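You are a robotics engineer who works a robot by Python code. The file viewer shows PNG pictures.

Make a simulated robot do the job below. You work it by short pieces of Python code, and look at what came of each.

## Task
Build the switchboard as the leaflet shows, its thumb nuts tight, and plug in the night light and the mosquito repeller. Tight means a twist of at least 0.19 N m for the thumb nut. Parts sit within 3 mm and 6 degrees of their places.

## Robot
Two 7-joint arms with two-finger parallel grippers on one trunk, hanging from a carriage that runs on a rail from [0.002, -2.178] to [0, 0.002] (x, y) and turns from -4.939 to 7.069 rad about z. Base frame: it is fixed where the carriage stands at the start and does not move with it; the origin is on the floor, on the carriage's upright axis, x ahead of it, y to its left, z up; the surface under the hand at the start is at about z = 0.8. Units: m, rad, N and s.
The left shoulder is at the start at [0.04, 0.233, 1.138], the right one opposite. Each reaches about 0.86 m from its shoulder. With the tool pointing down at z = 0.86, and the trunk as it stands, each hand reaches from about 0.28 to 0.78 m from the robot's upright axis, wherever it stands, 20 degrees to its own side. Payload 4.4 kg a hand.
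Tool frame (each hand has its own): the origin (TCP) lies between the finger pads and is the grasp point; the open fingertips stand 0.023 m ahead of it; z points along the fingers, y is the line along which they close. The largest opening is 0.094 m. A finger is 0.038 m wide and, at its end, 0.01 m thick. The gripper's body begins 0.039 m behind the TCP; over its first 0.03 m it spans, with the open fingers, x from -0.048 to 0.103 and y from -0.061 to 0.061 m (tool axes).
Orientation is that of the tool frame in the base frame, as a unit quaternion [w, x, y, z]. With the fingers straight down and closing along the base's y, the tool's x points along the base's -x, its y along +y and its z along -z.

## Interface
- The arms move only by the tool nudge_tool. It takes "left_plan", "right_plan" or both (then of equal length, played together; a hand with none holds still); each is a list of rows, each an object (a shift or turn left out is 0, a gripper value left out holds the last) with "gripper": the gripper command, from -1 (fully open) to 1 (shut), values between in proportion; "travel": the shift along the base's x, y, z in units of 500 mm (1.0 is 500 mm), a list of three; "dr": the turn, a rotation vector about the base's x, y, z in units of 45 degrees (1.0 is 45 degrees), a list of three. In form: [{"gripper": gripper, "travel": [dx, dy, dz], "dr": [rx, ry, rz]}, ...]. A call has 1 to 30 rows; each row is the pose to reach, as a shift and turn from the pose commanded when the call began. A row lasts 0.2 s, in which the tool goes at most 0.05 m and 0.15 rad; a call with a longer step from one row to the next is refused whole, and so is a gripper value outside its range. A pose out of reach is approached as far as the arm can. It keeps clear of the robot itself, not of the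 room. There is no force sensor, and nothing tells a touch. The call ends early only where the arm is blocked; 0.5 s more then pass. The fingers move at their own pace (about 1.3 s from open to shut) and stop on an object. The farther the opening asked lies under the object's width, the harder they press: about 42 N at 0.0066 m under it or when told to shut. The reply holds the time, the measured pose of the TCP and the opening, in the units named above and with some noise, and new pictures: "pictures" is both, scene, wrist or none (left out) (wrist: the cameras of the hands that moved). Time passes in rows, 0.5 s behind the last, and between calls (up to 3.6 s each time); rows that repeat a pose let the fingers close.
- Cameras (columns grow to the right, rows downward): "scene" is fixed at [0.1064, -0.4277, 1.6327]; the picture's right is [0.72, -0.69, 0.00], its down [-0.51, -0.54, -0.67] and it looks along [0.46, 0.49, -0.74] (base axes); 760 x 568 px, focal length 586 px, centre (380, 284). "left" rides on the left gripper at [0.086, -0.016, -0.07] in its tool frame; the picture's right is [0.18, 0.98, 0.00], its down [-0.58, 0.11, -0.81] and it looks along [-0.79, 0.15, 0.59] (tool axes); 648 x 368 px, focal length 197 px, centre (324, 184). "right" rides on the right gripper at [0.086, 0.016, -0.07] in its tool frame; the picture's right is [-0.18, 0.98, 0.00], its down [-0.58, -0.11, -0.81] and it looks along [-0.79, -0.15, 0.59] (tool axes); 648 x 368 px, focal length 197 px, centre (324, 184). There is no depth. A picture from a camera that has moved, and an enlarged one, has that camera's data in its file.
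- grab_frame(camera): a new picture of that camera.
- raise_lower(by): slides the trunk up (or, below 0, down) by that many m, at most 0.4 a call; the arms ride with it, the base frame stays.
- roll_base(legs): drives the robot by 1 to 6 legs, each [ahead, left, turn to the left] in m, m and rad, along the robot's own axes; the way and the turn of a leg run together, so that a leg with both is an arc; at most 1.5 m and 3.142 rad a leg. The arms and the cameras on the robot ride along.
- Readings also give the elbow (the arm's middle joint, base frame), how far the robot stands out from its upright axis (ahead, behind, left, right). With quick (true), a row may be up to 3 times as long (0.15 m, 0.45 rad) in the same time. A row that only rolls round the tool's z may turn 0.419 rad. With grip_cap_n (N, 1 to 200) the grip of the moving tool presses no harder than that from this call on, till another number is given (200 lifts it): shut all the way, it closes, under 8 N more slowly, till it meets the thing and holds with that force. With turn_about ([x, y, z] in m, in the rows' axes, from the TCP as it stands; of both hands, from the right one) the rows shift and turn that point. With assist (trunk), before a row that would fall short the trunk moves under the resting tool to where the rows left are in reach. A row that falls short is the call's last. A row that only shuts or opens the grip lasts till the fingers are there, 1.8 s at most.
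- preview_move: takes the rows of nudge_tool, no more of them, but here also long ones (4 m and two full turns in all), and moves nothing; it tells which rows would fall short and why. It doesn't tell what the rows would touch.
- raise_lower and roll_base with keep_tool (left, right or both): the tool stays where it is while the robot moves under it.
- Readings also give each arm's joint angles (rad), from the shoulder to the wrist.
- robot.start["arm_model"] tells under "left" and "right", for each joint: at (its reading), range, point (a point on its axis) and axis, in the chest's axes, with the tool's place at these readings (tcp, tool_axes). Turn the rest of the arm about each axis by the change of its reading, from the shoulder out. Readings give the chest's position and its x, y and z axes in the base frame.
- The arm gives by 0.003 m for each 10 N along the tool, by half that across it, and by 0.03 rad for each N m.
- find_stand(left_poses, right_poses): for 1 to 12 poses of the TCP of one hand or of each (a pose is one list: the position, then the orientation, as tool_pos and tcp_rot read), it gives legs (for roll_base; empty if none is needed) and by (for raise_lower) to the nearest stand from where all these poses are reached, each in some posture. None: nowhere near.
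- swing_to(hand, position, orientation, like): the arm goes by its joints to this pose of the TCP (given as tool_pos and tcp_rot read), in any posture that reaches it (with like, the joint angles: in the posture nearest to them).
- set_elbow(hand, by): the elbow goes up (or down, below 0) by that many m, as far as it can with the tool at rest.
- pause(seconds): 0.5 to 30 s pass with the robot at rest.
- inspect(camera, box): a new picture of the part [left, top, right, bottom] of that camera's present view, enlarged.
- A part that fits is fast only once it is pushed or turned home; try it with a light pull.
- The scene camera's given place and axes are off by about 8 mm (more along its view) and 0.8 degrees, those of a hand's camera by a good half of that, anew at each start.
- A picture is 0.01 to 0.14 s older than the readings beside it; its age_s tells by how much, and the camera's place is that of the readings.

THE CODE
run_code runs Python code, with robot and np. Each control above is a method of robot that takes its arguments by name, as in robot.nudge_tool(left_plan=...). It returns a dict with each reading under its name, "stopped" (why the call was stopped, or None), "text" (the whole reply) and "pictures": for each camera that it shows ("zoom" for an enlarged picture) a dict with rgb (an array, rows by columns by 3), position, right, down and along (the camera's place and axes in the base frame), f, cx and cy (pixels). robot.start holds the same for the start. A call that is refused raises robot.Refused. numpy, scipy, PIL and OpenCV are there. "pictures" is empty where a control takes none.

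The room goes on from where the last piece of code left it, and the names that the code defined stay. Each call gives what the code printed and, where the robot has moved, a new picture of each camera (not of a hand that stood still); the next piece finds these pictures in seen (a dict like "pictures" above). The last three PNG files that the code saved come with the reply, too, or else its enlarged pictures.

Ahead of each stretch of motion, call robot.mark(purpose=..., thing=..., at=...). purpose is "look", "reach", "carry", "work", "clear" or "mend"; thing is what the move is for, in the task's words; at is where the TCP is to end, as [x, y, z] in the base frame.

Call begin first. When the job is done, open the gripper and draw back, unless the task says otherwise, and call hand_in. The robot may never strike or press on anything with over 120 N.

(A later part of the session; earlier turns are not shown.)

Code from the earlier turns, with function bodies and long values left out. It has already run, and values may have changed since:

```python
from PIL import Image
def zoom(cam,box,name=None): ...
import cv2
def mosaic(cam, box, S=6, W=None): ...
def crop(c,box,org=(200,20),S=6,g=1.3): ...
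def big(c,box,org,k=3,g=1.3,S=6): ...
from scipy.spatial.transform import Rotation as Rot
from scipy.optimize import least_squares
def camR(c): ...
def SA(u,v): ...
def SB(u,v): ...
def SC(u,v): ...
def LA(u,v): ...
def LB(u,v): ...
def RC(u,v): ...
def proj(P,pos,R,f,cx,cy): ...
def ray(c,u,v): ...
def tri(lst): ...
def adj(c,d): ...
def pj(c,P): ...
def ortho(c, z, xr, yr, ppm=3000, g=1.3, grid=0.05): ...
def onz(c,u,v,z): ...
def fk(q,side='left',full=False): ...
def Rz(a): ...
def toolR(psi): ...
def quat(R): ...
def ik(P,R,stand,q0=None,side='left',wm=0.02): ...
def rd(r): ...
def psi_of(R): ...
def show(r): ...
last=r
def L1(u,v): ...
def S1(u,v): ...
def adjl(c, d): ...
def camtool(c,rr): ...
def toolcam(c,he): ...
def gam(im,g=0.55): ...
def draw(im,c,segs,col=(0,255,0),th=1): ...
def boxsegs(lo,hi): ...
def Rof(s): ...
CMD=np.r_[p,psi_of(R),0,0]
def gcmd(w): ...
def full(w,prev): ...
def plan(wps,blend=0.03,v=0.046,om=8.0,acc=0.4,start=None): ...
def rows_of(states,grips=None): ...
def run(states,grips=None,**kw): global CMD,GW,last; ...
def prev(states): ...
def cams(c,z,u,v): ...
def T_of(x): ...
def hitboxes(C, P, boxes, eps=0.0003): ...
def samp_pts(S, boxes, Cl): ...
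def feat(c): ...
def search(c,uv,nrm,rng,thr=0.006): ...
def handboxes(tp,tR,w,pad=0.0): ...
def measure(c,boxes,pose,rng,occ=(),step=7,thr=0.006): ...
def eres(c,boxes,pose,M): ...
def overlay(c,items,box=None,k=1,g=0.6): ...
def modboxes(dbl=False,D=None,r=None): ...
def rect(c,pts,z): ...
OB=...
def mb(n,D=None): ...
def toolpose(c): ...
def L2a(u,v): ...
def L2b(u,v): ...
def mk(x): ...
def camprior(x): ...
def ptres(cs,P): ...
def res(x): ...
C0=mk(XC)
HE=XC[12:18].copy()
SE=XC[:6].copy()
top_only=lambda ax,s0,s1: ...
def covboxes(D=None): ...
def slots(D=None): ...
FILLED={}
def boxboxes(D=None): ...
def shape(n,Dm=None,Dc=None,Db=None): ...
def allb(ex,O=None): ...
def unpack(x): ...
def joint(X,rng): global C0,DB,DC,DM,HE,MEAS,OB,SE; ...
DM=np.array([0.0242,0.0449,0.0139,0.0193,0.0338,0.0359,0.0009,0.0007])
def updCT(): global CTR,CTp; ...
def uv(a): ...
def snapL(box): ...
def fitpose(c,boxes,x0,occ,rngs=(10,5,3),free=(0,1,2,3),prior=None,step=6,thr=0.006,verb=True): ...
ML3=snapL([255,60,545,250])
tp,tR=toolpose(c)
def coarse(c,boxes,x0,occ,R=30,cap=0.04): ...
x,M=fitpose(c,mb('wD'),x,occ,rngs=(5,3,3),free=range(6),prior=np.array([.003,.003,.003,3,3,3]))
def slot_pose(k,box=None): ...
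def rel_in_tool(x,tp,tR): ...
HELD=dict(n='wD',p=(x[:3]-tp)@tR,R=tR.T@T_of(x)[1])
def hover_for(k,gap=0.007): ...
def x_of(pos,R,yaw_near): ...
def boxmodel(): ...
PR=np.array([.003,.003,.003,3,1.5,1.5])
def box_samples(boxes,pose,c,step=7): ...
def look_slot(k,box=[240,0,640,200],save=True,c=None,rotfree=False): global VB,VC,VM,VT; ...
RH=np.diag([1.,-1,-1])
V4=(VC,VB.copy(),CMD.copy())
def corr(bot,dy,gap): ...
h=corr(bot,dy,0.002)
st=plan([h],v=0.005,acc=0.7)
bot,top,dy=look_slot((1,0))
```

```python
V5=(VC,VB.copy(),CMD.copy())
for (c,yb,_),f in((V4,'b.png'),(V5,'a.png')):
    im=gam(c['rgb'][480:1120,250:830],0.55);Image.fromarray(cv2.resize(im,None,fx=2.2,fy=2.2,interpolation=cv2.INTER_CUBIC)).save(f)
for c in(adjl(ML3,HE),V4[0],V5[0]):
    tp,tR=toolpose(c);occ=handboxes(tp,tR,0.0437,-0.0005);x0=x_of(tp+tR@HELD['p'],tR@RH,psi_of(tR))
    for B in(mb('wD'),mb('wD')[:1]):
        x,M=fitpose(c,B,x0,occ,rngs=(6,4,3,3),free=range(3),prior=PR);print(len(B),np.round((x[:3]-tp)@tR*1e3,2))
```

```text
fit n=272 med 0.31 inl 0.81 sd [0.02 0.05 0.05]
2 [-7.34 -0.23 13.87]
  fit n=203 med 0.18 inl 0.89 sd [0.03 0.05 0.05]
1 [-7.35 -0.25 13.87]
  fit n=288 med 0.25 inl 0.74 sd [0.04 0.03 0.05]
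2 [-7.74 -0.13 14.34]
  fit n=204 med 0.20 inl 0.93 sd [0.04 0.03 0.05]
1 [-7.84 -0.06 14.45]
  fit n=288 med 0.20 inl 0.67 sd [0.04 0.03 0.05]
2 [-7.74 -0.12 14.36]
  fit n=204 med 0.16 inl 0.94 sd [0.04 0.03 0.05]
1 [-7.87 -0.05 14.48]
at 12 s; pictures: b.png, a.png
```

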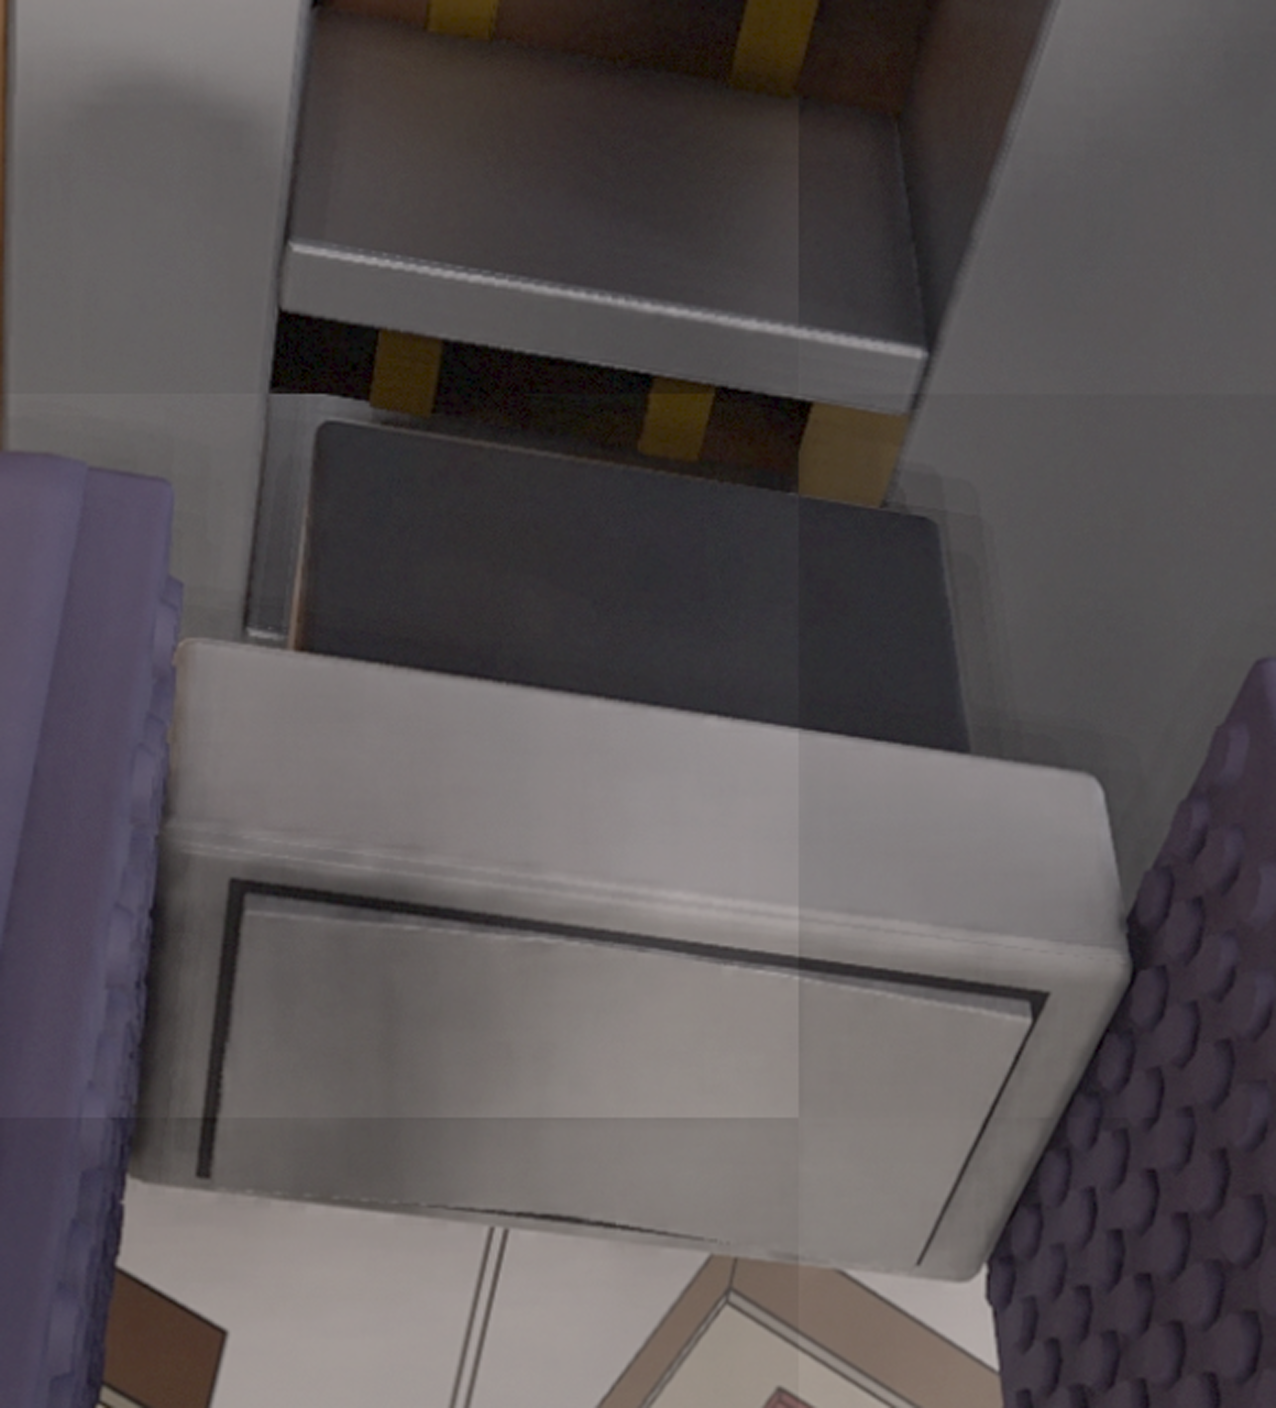

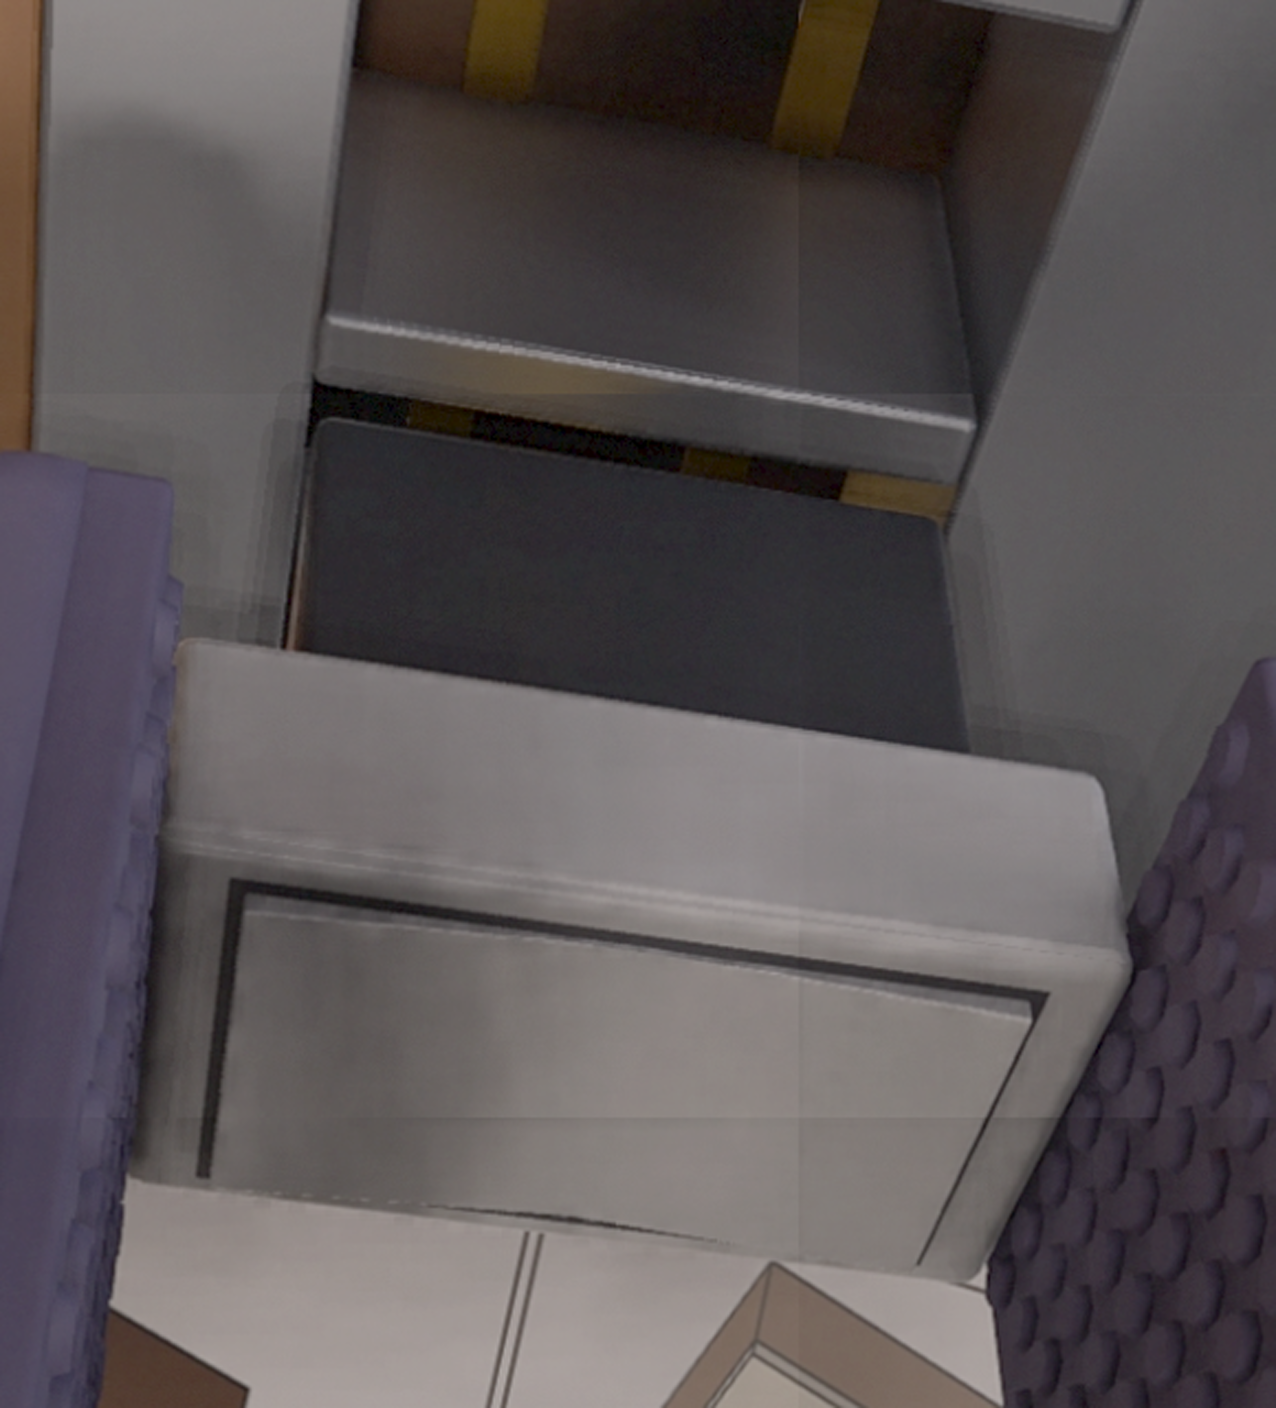

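```python
HELD['p']=np.array([-0.0076,-0.0002,0.0141])
z=CMD[2]-0.0237-0.003
robot.mark(purpose='work',thing='white switch',at=[float(CMD[0]),float(CMD[1]),float(z)])
r=run(plan([[CMD[0],CMD[1],z]],v=0.007,acc=0.6))
bot,top,dy=look_slot((1,0),save=False)
Image.fromarray(cv2.resize(gam(VC['rgb'][380:1120,150:930],0.55),None,fx=1.6,fy=1.6,interpolation=cv2.INTER_CUBIC)).save('a.png')
```

```text
rows 6 t 13.7 stop None pos [0.7162 0.3325 0.8806] err mm [1.  1.8 3.5] rot mrad [ 2.   0.2 -0.3] w 0.0437 q [1.244, 1.855, -1.67, 1.37, 1.754, -1.189, 0.532] cz 1.1379
  fit n=226 med 0.32 inl 0.92 sd [0.04 0.03 0.05]
  fit n=1104 med 0.53 inl 0.71 sd [0.01 0.01 0.02 0.01 0.01 0.01]
box [  0.6282   0.352    0.8523 194.2571  -0.0064   0.2233] moved [0.72 0.02 0.17 0.14]
held in tool [-7.96 -0.01 14.42] was [-7.6 -0.2 14.1]
bottom off mm [ -0.88   0.22 -22.17] top off [-0.74  0.26 13.73] yaw off -0.19
at 14 s; pictures: scene, left, a.png
```

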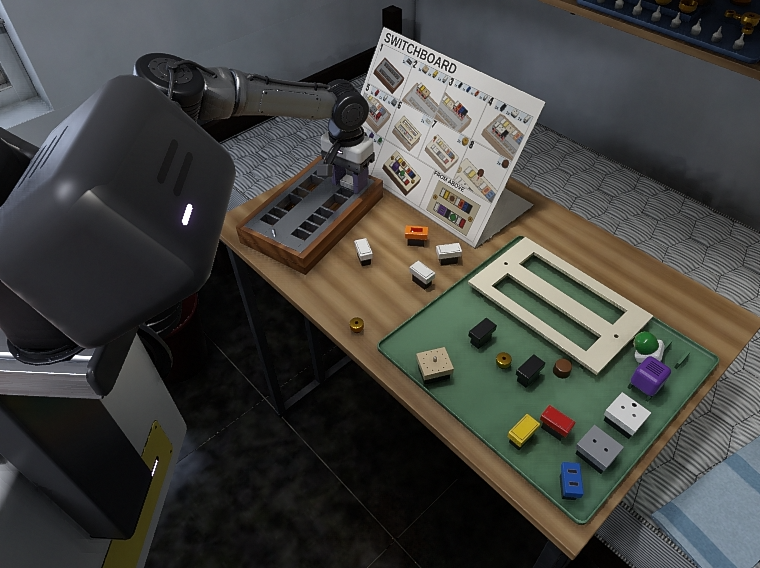

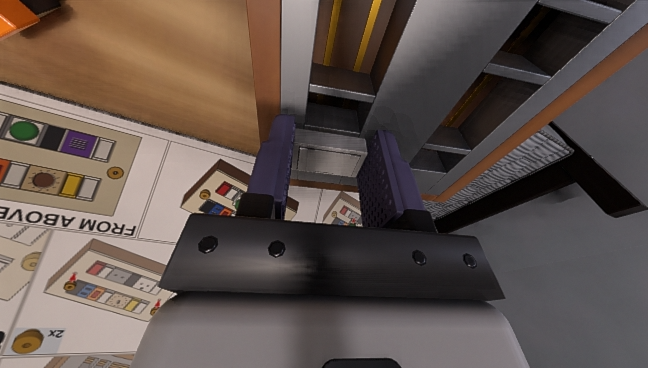

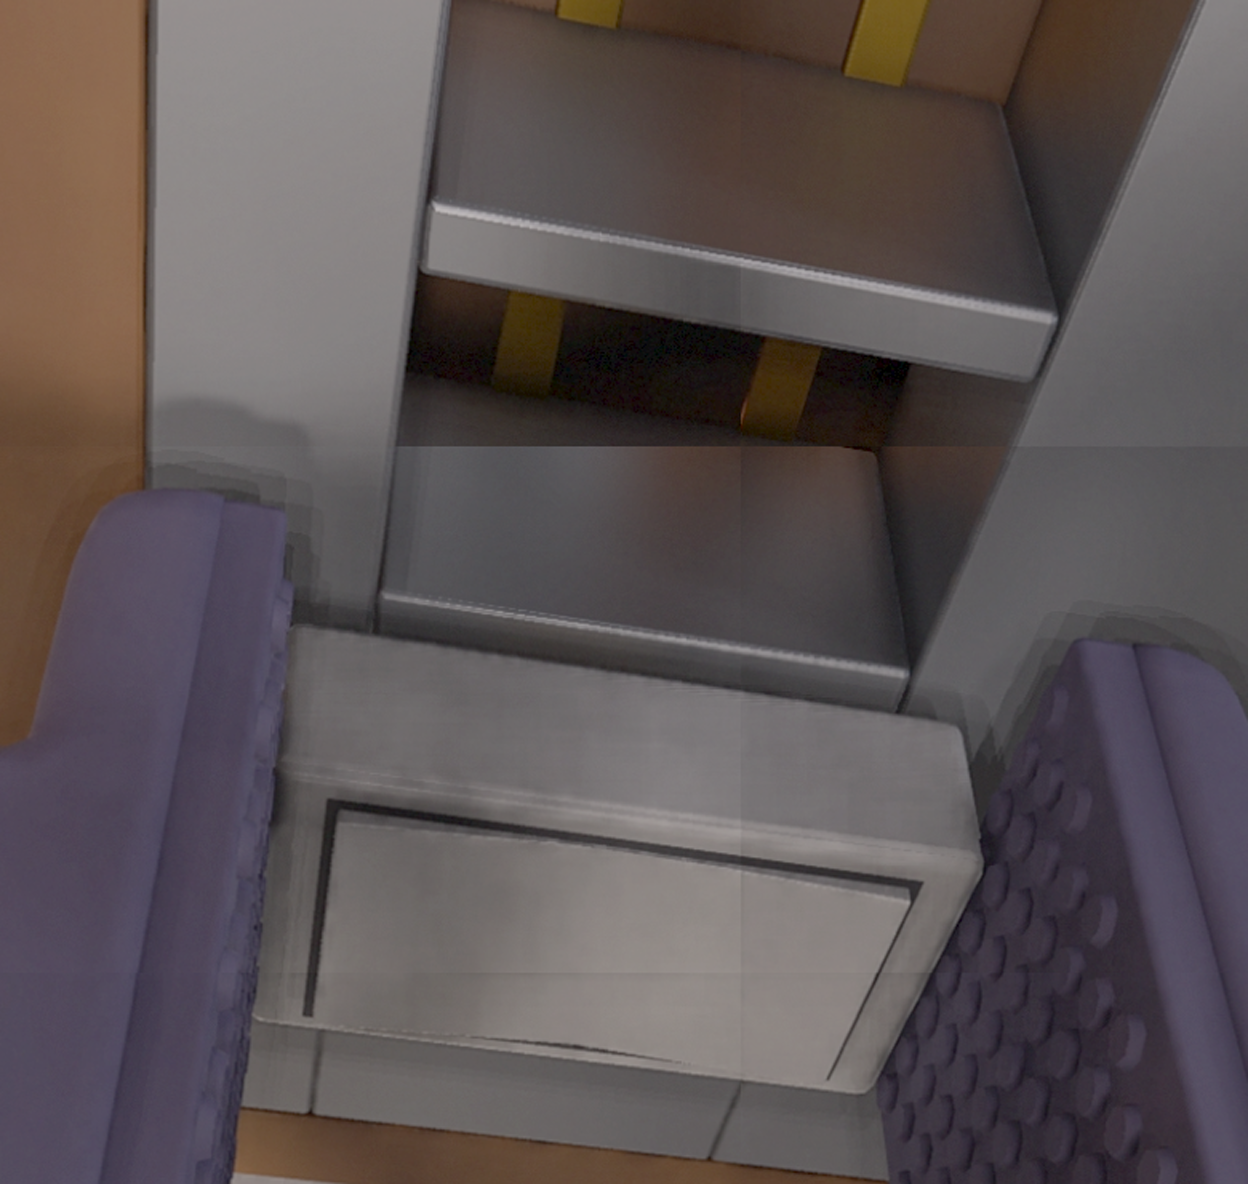

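```python
V6=(VC,VB.copy(),CMD.copy())
r=run(plan([[CMD[0],CMD[1],CMD[2]+0.0046]],v=0.004,acc=1))
bot,top,dy=look_slot((1,0),save=False)
Image.fromarray(cv2.resize(gam(VC['rgb'][380:1120,150:930],0.55),None,fx=1.6,fy=1.6,interpolation=cv2.INTER_CUBIC)).save('a.png')
```

```text
rows 3 t 14.5 stop None pos [0.7161 0.3324 0.8806] err mm [ 0.9  1.7 -1.1] rot mrad [ 4.   0.5 -0.3] w 0.0437 q [1.299, 1.857, -1.703, 1.368, 1.731, -1.203, 0.536] cz 1.1388
  fit n=225 med 0.33 inl 0.91 sd [0.04 0.03 0.05]
  fit n=1109 med 0.55 inl 0.70 sd [0.01 0.01 0.02 0.01 0.01 0.01]
box [  0.6282   0.352    0.8527 194.2543   0.0288   0.2339] moved [0.67 0.03 0.54 0.14]
held in tool [-7.96 -0.   14.42] was [-7.6 -0.2 14.1]
bottom off mm [ -0.87   0.2  -22.45] top off [-0.68  0.27 13.45] yaw off -0.18
at 15 s; pictures: scene, a.png
```

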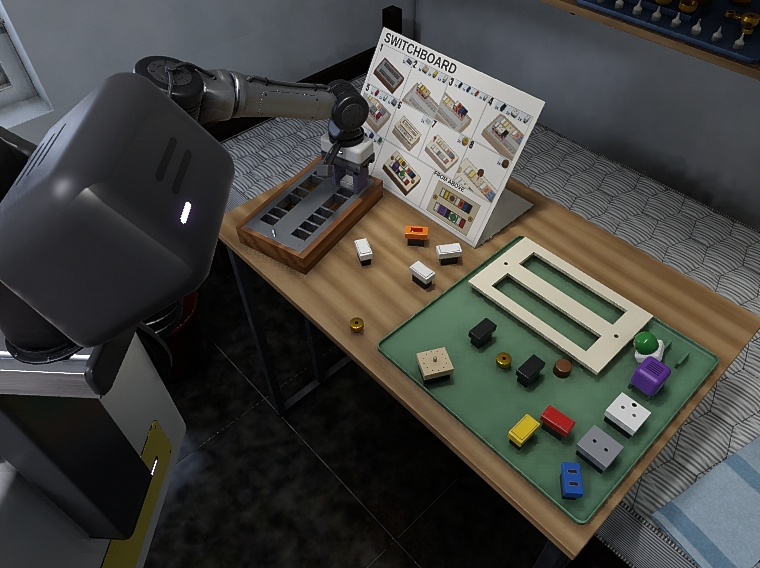

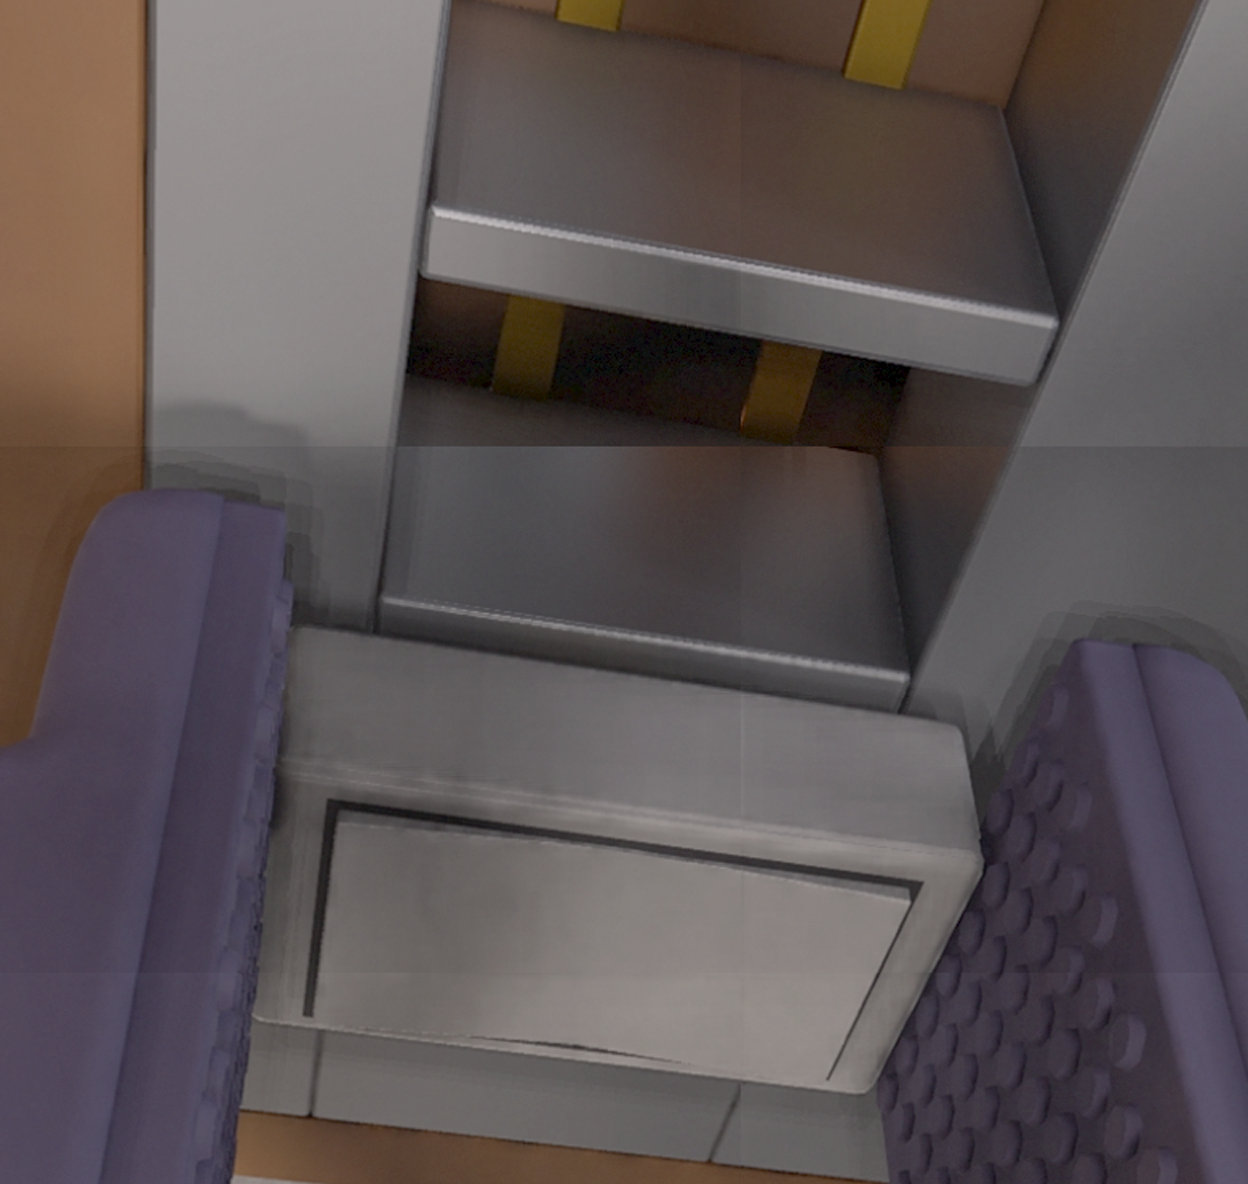

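```python
r=run(plan([[CMD[0],CMD[1],CMD[2]+0.0016]],v=0.004,acc=1))
bot,top,dy=look_slot((1,0),save=False)
Image.fromarray(cv2.resize(gam(VC['rgb'][380:1120,150:930],0.55),None,fx=1.6,fy=1.6,interpolation=cv2.INTER_CUBIC)).save('a.png')
c=adj(mosaic('scene',[230,145,390,280]),SE);y,M=fitpose(c,boxboxes(),OB['box'],handboxes(*rd(last),0.044,0.003),rngs=(5,3),free=range(6));print(y,y-OB['box'])
```

```text
rows 2 t 15.1 stop None pos [0.7155 0.3305 0.8802] err mm [ 0.3 -0.2 -3.1] rot mrad [ 4.   0.5 -2.5] w 0.0437 q [1.297, 1.857, -1.7, 1.37, 1.73, -1.203, 0.536] cz 1.1388
  fit n=225 med 0.32 inl 0.88 sd [0.04 0.03 0.05]
  fit n=1109 med 0.55 inl 0.70 sd [0.01 0.01 0.02 0.01 0.01 0.01]
box [  0.6295   0.351    0.8528 194.221   -0.0303   0.1758] moved [ 1.98 -0.99  0.7   0.11]
held in tool [-7.95 -0.01 14.41] was [-7.6 -0.2 14.1]
bottom off mm [ -0.86   0.19 -22.22] top off [-0.66  0.3  13.68] yaw off -0.15
  fit n=811 med 0.14 inl 0.97 sd [0.18 0.28 0.28 0.02 0.03 0.03]
[  0.6288   0.3539   0.85   194.0095   0.0275  -0.0213] [ 0.0013  0.0019 -0.0021 -0.1055  0.0275 -0.0213]
at 15 s; pictures: scene, a.png
```

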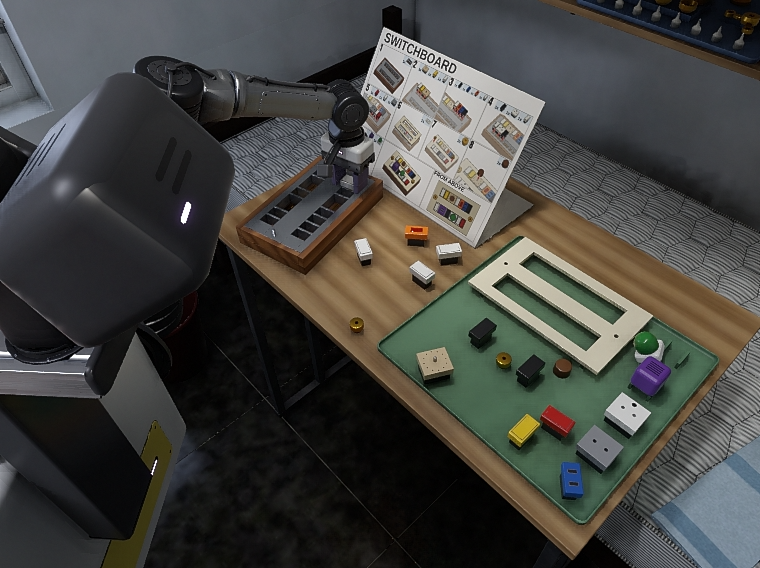

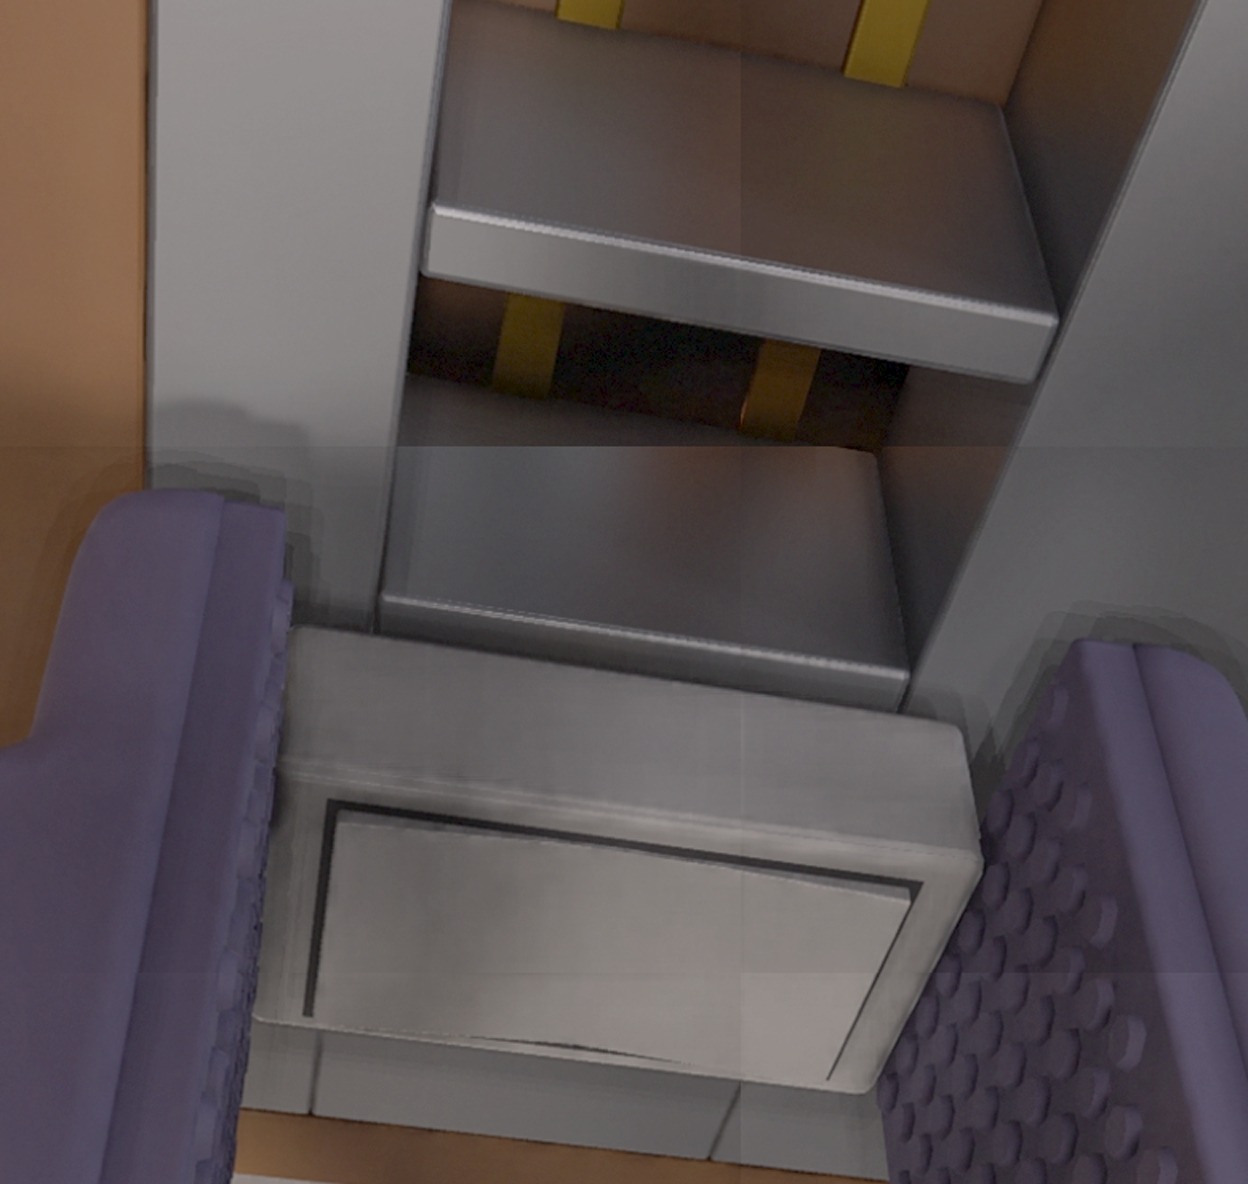

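```python
def search(c,uv,nrm,rng,thr=0.006,pol=None):
    F=feat(c);tg=np.stack([-nrm[:,1],nrm[:,0]],1);k=np.arange(-rng-1,rng+1.01,0.5)
    G=uv[:,None,None,:]+k[None,:,None,None]*nrm[:,None,None,:]+np.arange(-3,4)[None,None,:,None]*tg[:,None,None,:]-0.5
    G=G.astype(np.float32)
    pr=cv2.remap(F,G[...,0].reshape(len(uv),-1),G[...,1].reshape(len(uv),-1),cv2.INTER_LINEAR,borderMode=cv2.BORDER_REPLICATE).reshape(len(uv),len(k),7,3).mean(2)
    d=pr[:,2:]-pr[:,:-2];g=np.linalg.norm(d,axis=2)/np.sqrt(3);kk=k[1:-1]
    pk=np.zeros_like(g,bool);pk[:,1:-1]=(g[:,1:-1]>=g[:,2:])&(g[:,1:-1]>g[:,:-2])
    if pol is not None: pk&=(d.sum(2)*pol[:,None]>=0)
    sc=np.where(pk,np.sqrt(g)*np.exp(-0.5*(kk/(0.7*rng))**2),0);i=np.clip(sc.argmax(1),1,len(kk)-2);ar=np.arange(len(uv))
    a,b,d=g[ar,i-1],g[ar,i],g[ar,i+1];off=kk[i]+0.5*np.clip(0.5*(a-d)/(a-2*b+d-1e-9),-1,1)
    H,W=F.shape[:2];ok=(b>thr)&(sc.max(1)>0)&(uv[:,0]>rng+8)&(uv[:,1]>rng+8)&(uv[:,0]<W-rng-8)&(uv[:,1]<H-rng-8)
    return uv+off[:,None]*nrm,ok,b
def opt(b): return b[3] if len(b)>3 else {}
def measure(c,boxes,pose,rng,occ=(),step=7,thr=0.006):
    S=box_samples(boxes,pose,c,step)
    if not len(S): return None
    pos,R=pose;p,e=samp_pts(S,boxes,(c['position']-pos)@R);P=p@R.T+pos;E=e@R.T
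    own=[(pos,R,np.array(b[0])+0.3*b[2],np.array(b[1])-0.3*b[2]) for b in boxes if not opt(b).get('ghost')]
    vis=~hitboxes(c['position'],P,own+list(occ))
    S,P,E,p=S[vis],P[vis],E[vis],p[vis]
    if not len(S): return None
    uv=pj(c,P);t=pj(c,P+1e-4*E)-uv;t/=np.linalg.norm(t,axis=1)[:,None];nrm=np.stack([t[:,1],-t[:,0]],1)
    bi=S[:,0].astype(int);ctr=np.array([[(b[0][0]+b[1][0])/2,(b[0][1]+b[1][1])/2,b[1][2]] for b in boxes])[bi]
    pol=np.array([opt(b).get('pol',0) for b in boxes])[bi]*np.sign(((uv-pj(c,ctr@R.T+pos))*nrm).sum(1))
    m,ok,g=search(c,uv,nrm,rng,thr,pol)
    if ok.sum()==0: return None
    return dict(S=S[ok],m=m[ok],n=nrm[ok],w=np.clip(g[ok]/0.03,0.3,1)*np.array([opt(b).get('w',1) for b in boxes])[bi][ok])
c=C0['L2']
for p in[(464,362),(968,434),(439,579),(891,637)]: print((onz(c,*L2a(*p)[1:],OB['wD'][2])-OB['wD'][:3])@Rz(OB['wD'][3]))
def rocker(a,b,z=0.0002): return ([-a/2,-b/2,-0.001],[a/2,b/2,z],0,{'ghost':1,'all':1,'pol':1,'w':2,'only':top_only})
RK=np.array([0.0205,0.0375,0.0002])
V=[(C0['L2'],'wD'),(C0['L2'],'yellow'),(C0['L'],'wD'),(C0['L'],'wA'),(C0['L1'],'wD'),(C0['S'],'wD'),(C0['S'],'yellow')]
for rng in(8,4,3):
    Ms=[measure(c,[rocker(*RK)],T_of(OB[n]),rng) for c,n in V]
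    s=least_squares(lambda d:np.concatenate([eres(c,[rocker(*(d*1e-3))],T_of(OB[n]),M) for (c,n),M in zip(V,Ms)]),RK*1e3,loss='cauchy');RK=s.x*1e-3;print(s.x,np.median(abs(s.fun)))
Image.fromarray(overlay(V[0][0],[([rocker(*RK)],T_of(OB[n]),M) for (c,n),M in zip(V[:2],Ms[:2])],k=None)).save('a.png')
for c in(adjl(ML3,HE),V4[0],V5[0],V6[0]):
    tp,tR=toolpose(c);occ=handboxes(tp,tR,0.0437,-0.0005);x0=x_of(tp+tR@HELD['p'],tR@RH,psi_of(tR))
    x,M=fitpose(c,mb('wD')+[rocker(*RK)],x0,occ,rngs=(6,4,3,3),free=range(3),prior=PR);print(np.round((x[:3]-tp)@tR*1e3,2))
```

```text
[-0.01   -0.0186  0.    ]
[-0.01    0.0187  0.    ]
[ 0.0103 -0.0186  0.    ]
[0.0103 0.0187 0.    ]
[20.4876 37.3884  0.2561] 0.3235110790751491
[20.4879 37.3898  0.2567] 0.3143568064562303
[20.4849 37.3896  0.2545] 0.31071078536129526
  fit n=414 med 0.38 inl 0.83 sd [0.02 0.04 0.04]
[-7.08 -0.36 13.63]
  fit n=416 med 0.67 inl 0.88 sd [0.03 0.02 0.04]
[-7.11 -0.45 13.69]
  fit n=417 med 0.65 inl 0.82 sd [0.03 0.02 0.04]
[-7.08 -0.46 13.66]
  fit n=352 med 0.34 inl 0.74 sd [0.03 0.02 0.04]
[-7.01 -0.44 13.58]
at 15 s; pictures: a.png
```

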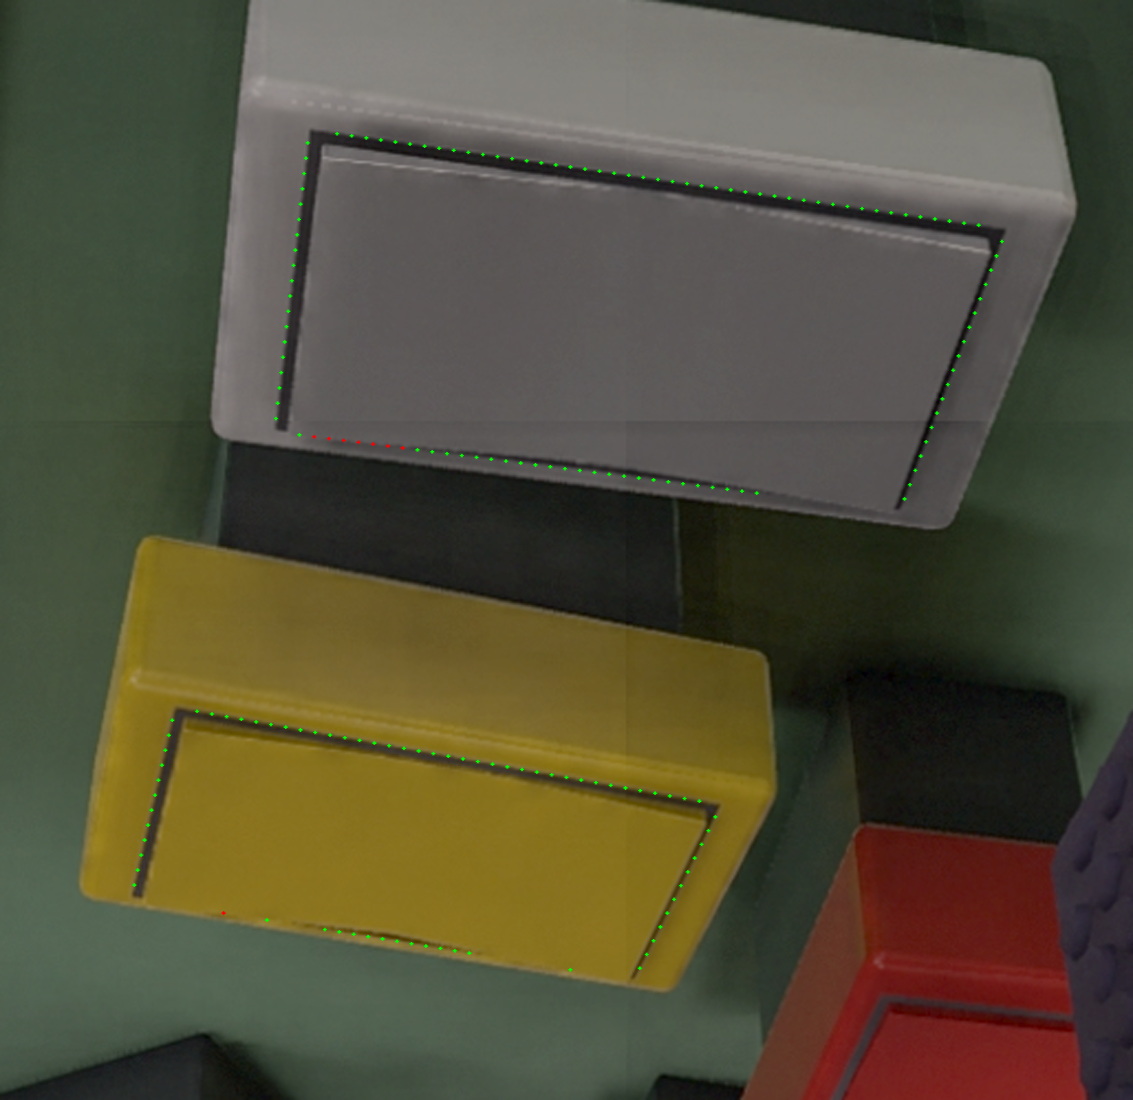

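```python
RK=RK*1.0015
SW={'wD','wA','wB','wC','yellow'}
def mbf(n): return mb(n)+([rocker(*RK)] if n in SW else [])
def cmdcam(c,cmd=None):
    cmd=CMD if cmd is None else cmd
    tc=toolcam(c,HE);R=Rof(cmd);d=dict(c);d['position']=cmd[:3]+R@tc['position'];d['right'],d['down'],d['along']=(R@camR(tc)).T;return d
def mixcam(c):  # commanded position, read orientation
    a=adjl(c,HE);tp,tR=toolpose(a);p,R=rd(last);R=Rot.from_matrix([tR,R]).mean().as_matrix()
    tc=toolcam(c,HE);d=dict(c);d['position']=CMD[:3]+R@tc['position'];d['right'],d['down'],d['along']=(R@camR(tc)).T;return d
def leftocc(tp,tR,w): return [(tp,tR,[-0.04,-w/2-0.01,-0.03],[0.04,-w/2+0.0016,0.035])]
for c in(adjl(ML3,HE),V4[0],V5[0],V6[0]):
    tp,tR=toolpose(c);occ=handboxes(tp,tR,0.0437,-0.0005)+leftocc(tp,tR,0.0437);x0=x_of(tp+tR@HELD['p'],tR@RH,psi_of(tR))
    for B in(mb('wD'),mbf('wD')):
        x,M=fitpose(c,B,x0,occ,rngs=(6,4,3,3),free=range(3),prior=PR,verb=False);print(len(B),np.round((x[:3]-tp)@tR*1e3,2))
# box in commanded coordinates
for c,yb,cmd in(V4,V5):
    tp,tR=toolpose(c);print(yb[:3]-tp+cmd[:3])
OB['box']=np.r_[np.mean([yb[:3]-toolpose(c)[0]+cmd[:3] for c,yb,cmd in(V4,V5)],0),194.18,0,0]
def seat(n,k):
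    FILLED[k]=n;p,yaw=slot_pose(k);OB[n]=np.r_[p+[0,0,DM[2]],yaw,0,0]
seat('wD',(1,0))
def grasp_pose(n,near,off):
    psi=OB[n][3];psi=near+(psi-near+90)%180-90
    return np.r_[OB[n][:3]+off*uv(psi)+[0,0,0.0125],psi]
def leave_to(g,thing,w=0.054,hz=0.022,zc=0.93,held='',relw=0.054):
    robot.mark(purpose='clear',thing=held,at=[float(CMD[0]),float(CMD[1]),zc])
    st=plan([[CMD[0],CMD[1],zc,CMD[3]],[g[0],g[1],zc,g[3]],[g[0],g[1],g[2]+hz,g[3]]],blend=[0.025,0.035])
    run([CMD.copy()],{0:relw})
    robot.mark(purpose='reach',thing=thing,at=[float(a) for a in g[:3]])
    return run(st,{4:w} if abs(w-relw)>1e-4 else None)
g=grasp_pose('yellow',90,0.017);print(g)
r=leave_to(g,'yellow switch',held='white switch')
```

```text
2 [-7.29 -0.27 13.81]
3 [-6.99 -0.44 13.53]
2 [-7.57 -0.24 14.16]
3 [-7.16 -0.42 13.73]
2 [-7.58 -0.22 14.2 ]
3 [-7.13 -0.43 13.7 ]
2 [-7.77 -0.14 14.22]
3 [-7.09 -0.42 13.65]
[0.6283 0.35   0.8516]
[0.628  0.3498 0.8523]
[ 0.5397 -0.2441  0.8569 90.0496]
rows 1 t 16.0 stop None pos [0.715  0.3295 0.8823] err mm [-0.2 -1.2 -1. ] rot mrad [ 2.2 -1.7 -2.5] w 0.0536 q [1.297, 1.861, -1.693, 1.375, 1.73, -1.21, 0.538] cz 1.139
rows 18 t 20.0 stop None pos [ 0.5395 -0.2442  0.8807] err mm [-0.2 -0.1  1.8] rot mrad [ 0.  -5.7 -0.9] w 0.0536 q [1.314, 0.878, -1.494, 1.819, 1.379, -1.496, 0.183] cz 1.1368
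at 20 s; pictures: scene, left
```

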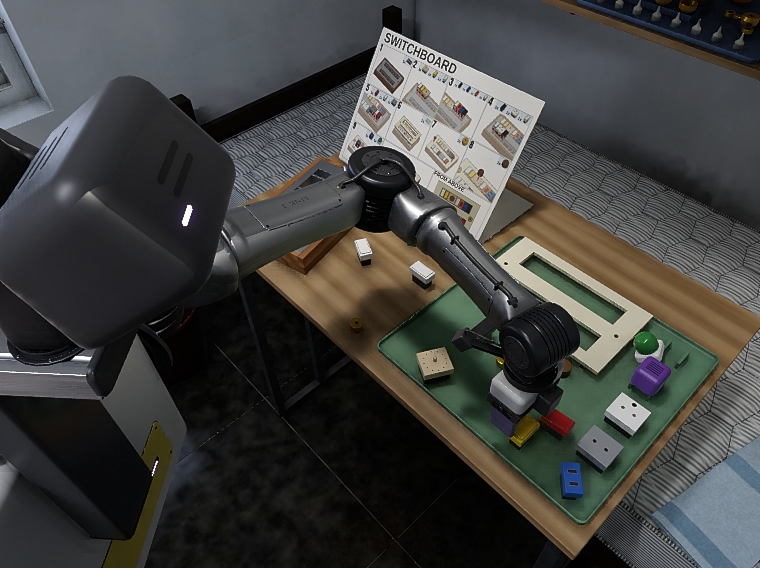

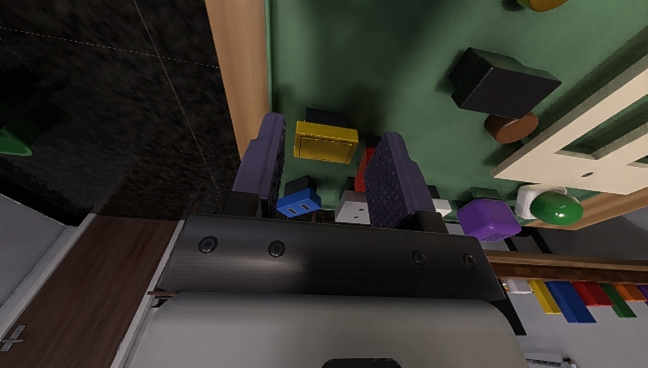

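```python
def look_pick(n,box=[250,50,420,210],others=(),save=True):
    global VC,VT
    c=mixcam(snapL(box));VC=c;tp,tR=toolpose(c);VT=(tp,tR);occ=handboxes(tp,tR,last['left_width'],-0.0005);it=[];out=None
    for m in(n,)+tuple(others):
        o=occ+allb(m);x,M=fitpose(c,mbf(m),coarse(c,mbf(m),OB[m],o),o,rngs=(5,3,3));it.append((mbf(m),T_of(x),M))
        print(m,'shift',np.round((x-OB[m])[:4]*[1e3,1e3,1e3,1],2),'in tool',np.round((x[:3]-tp)@tR*1e3,2),'yaw rel %.2f'%((x[3]-psi_of(tR)+90)%180-90))
        if m==n: out=x
    if save: Image.fromarray(overlay(c,it,k=None)).save('a.png')
    return out
xo=look_pick('yellow',box=[250,40,600,245],others=('b2',));VY=(VC,CMD.copy())
tp,tR=VT;d=xo[:3]-OB['yellow'][:3]
for s0,s1 in((-1,1),(1,1)): print('red corner in tool',(OB['red'][:3]+d+Rz(OB['red'][3])@[s0*0.0121,s1*0.0225,0]-tp)@tR*1e3)
Image.fromarray(gam(big(VC,[440,140,600,245],(250,40),k=1.5,g=1),0.6)).save('b.png')
```

```text
fit n=371 med 0.35 inl 0.94 sd [0.01 0.04 0.04 0.04]
yellow shift [ 0.2  -1.04 -1.26  0.06] in tool [-18.     0.05  35.78] yaw rel 0.14
  fit n=313 med 0.23 inl 0.87 sd [0.05 0.02 0.04 0.04]
b2 shift [ 0.52 -0.93 -1.52  0.11] in tool [42.15 95.17 36.59] yaw rel 0.15
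red corner in tool [-21.6609  34.8817  35.9828]
red corner in tool [-19.4347  58.9788  36.1012]
at 20 s; pictures: a.png, b.png
```

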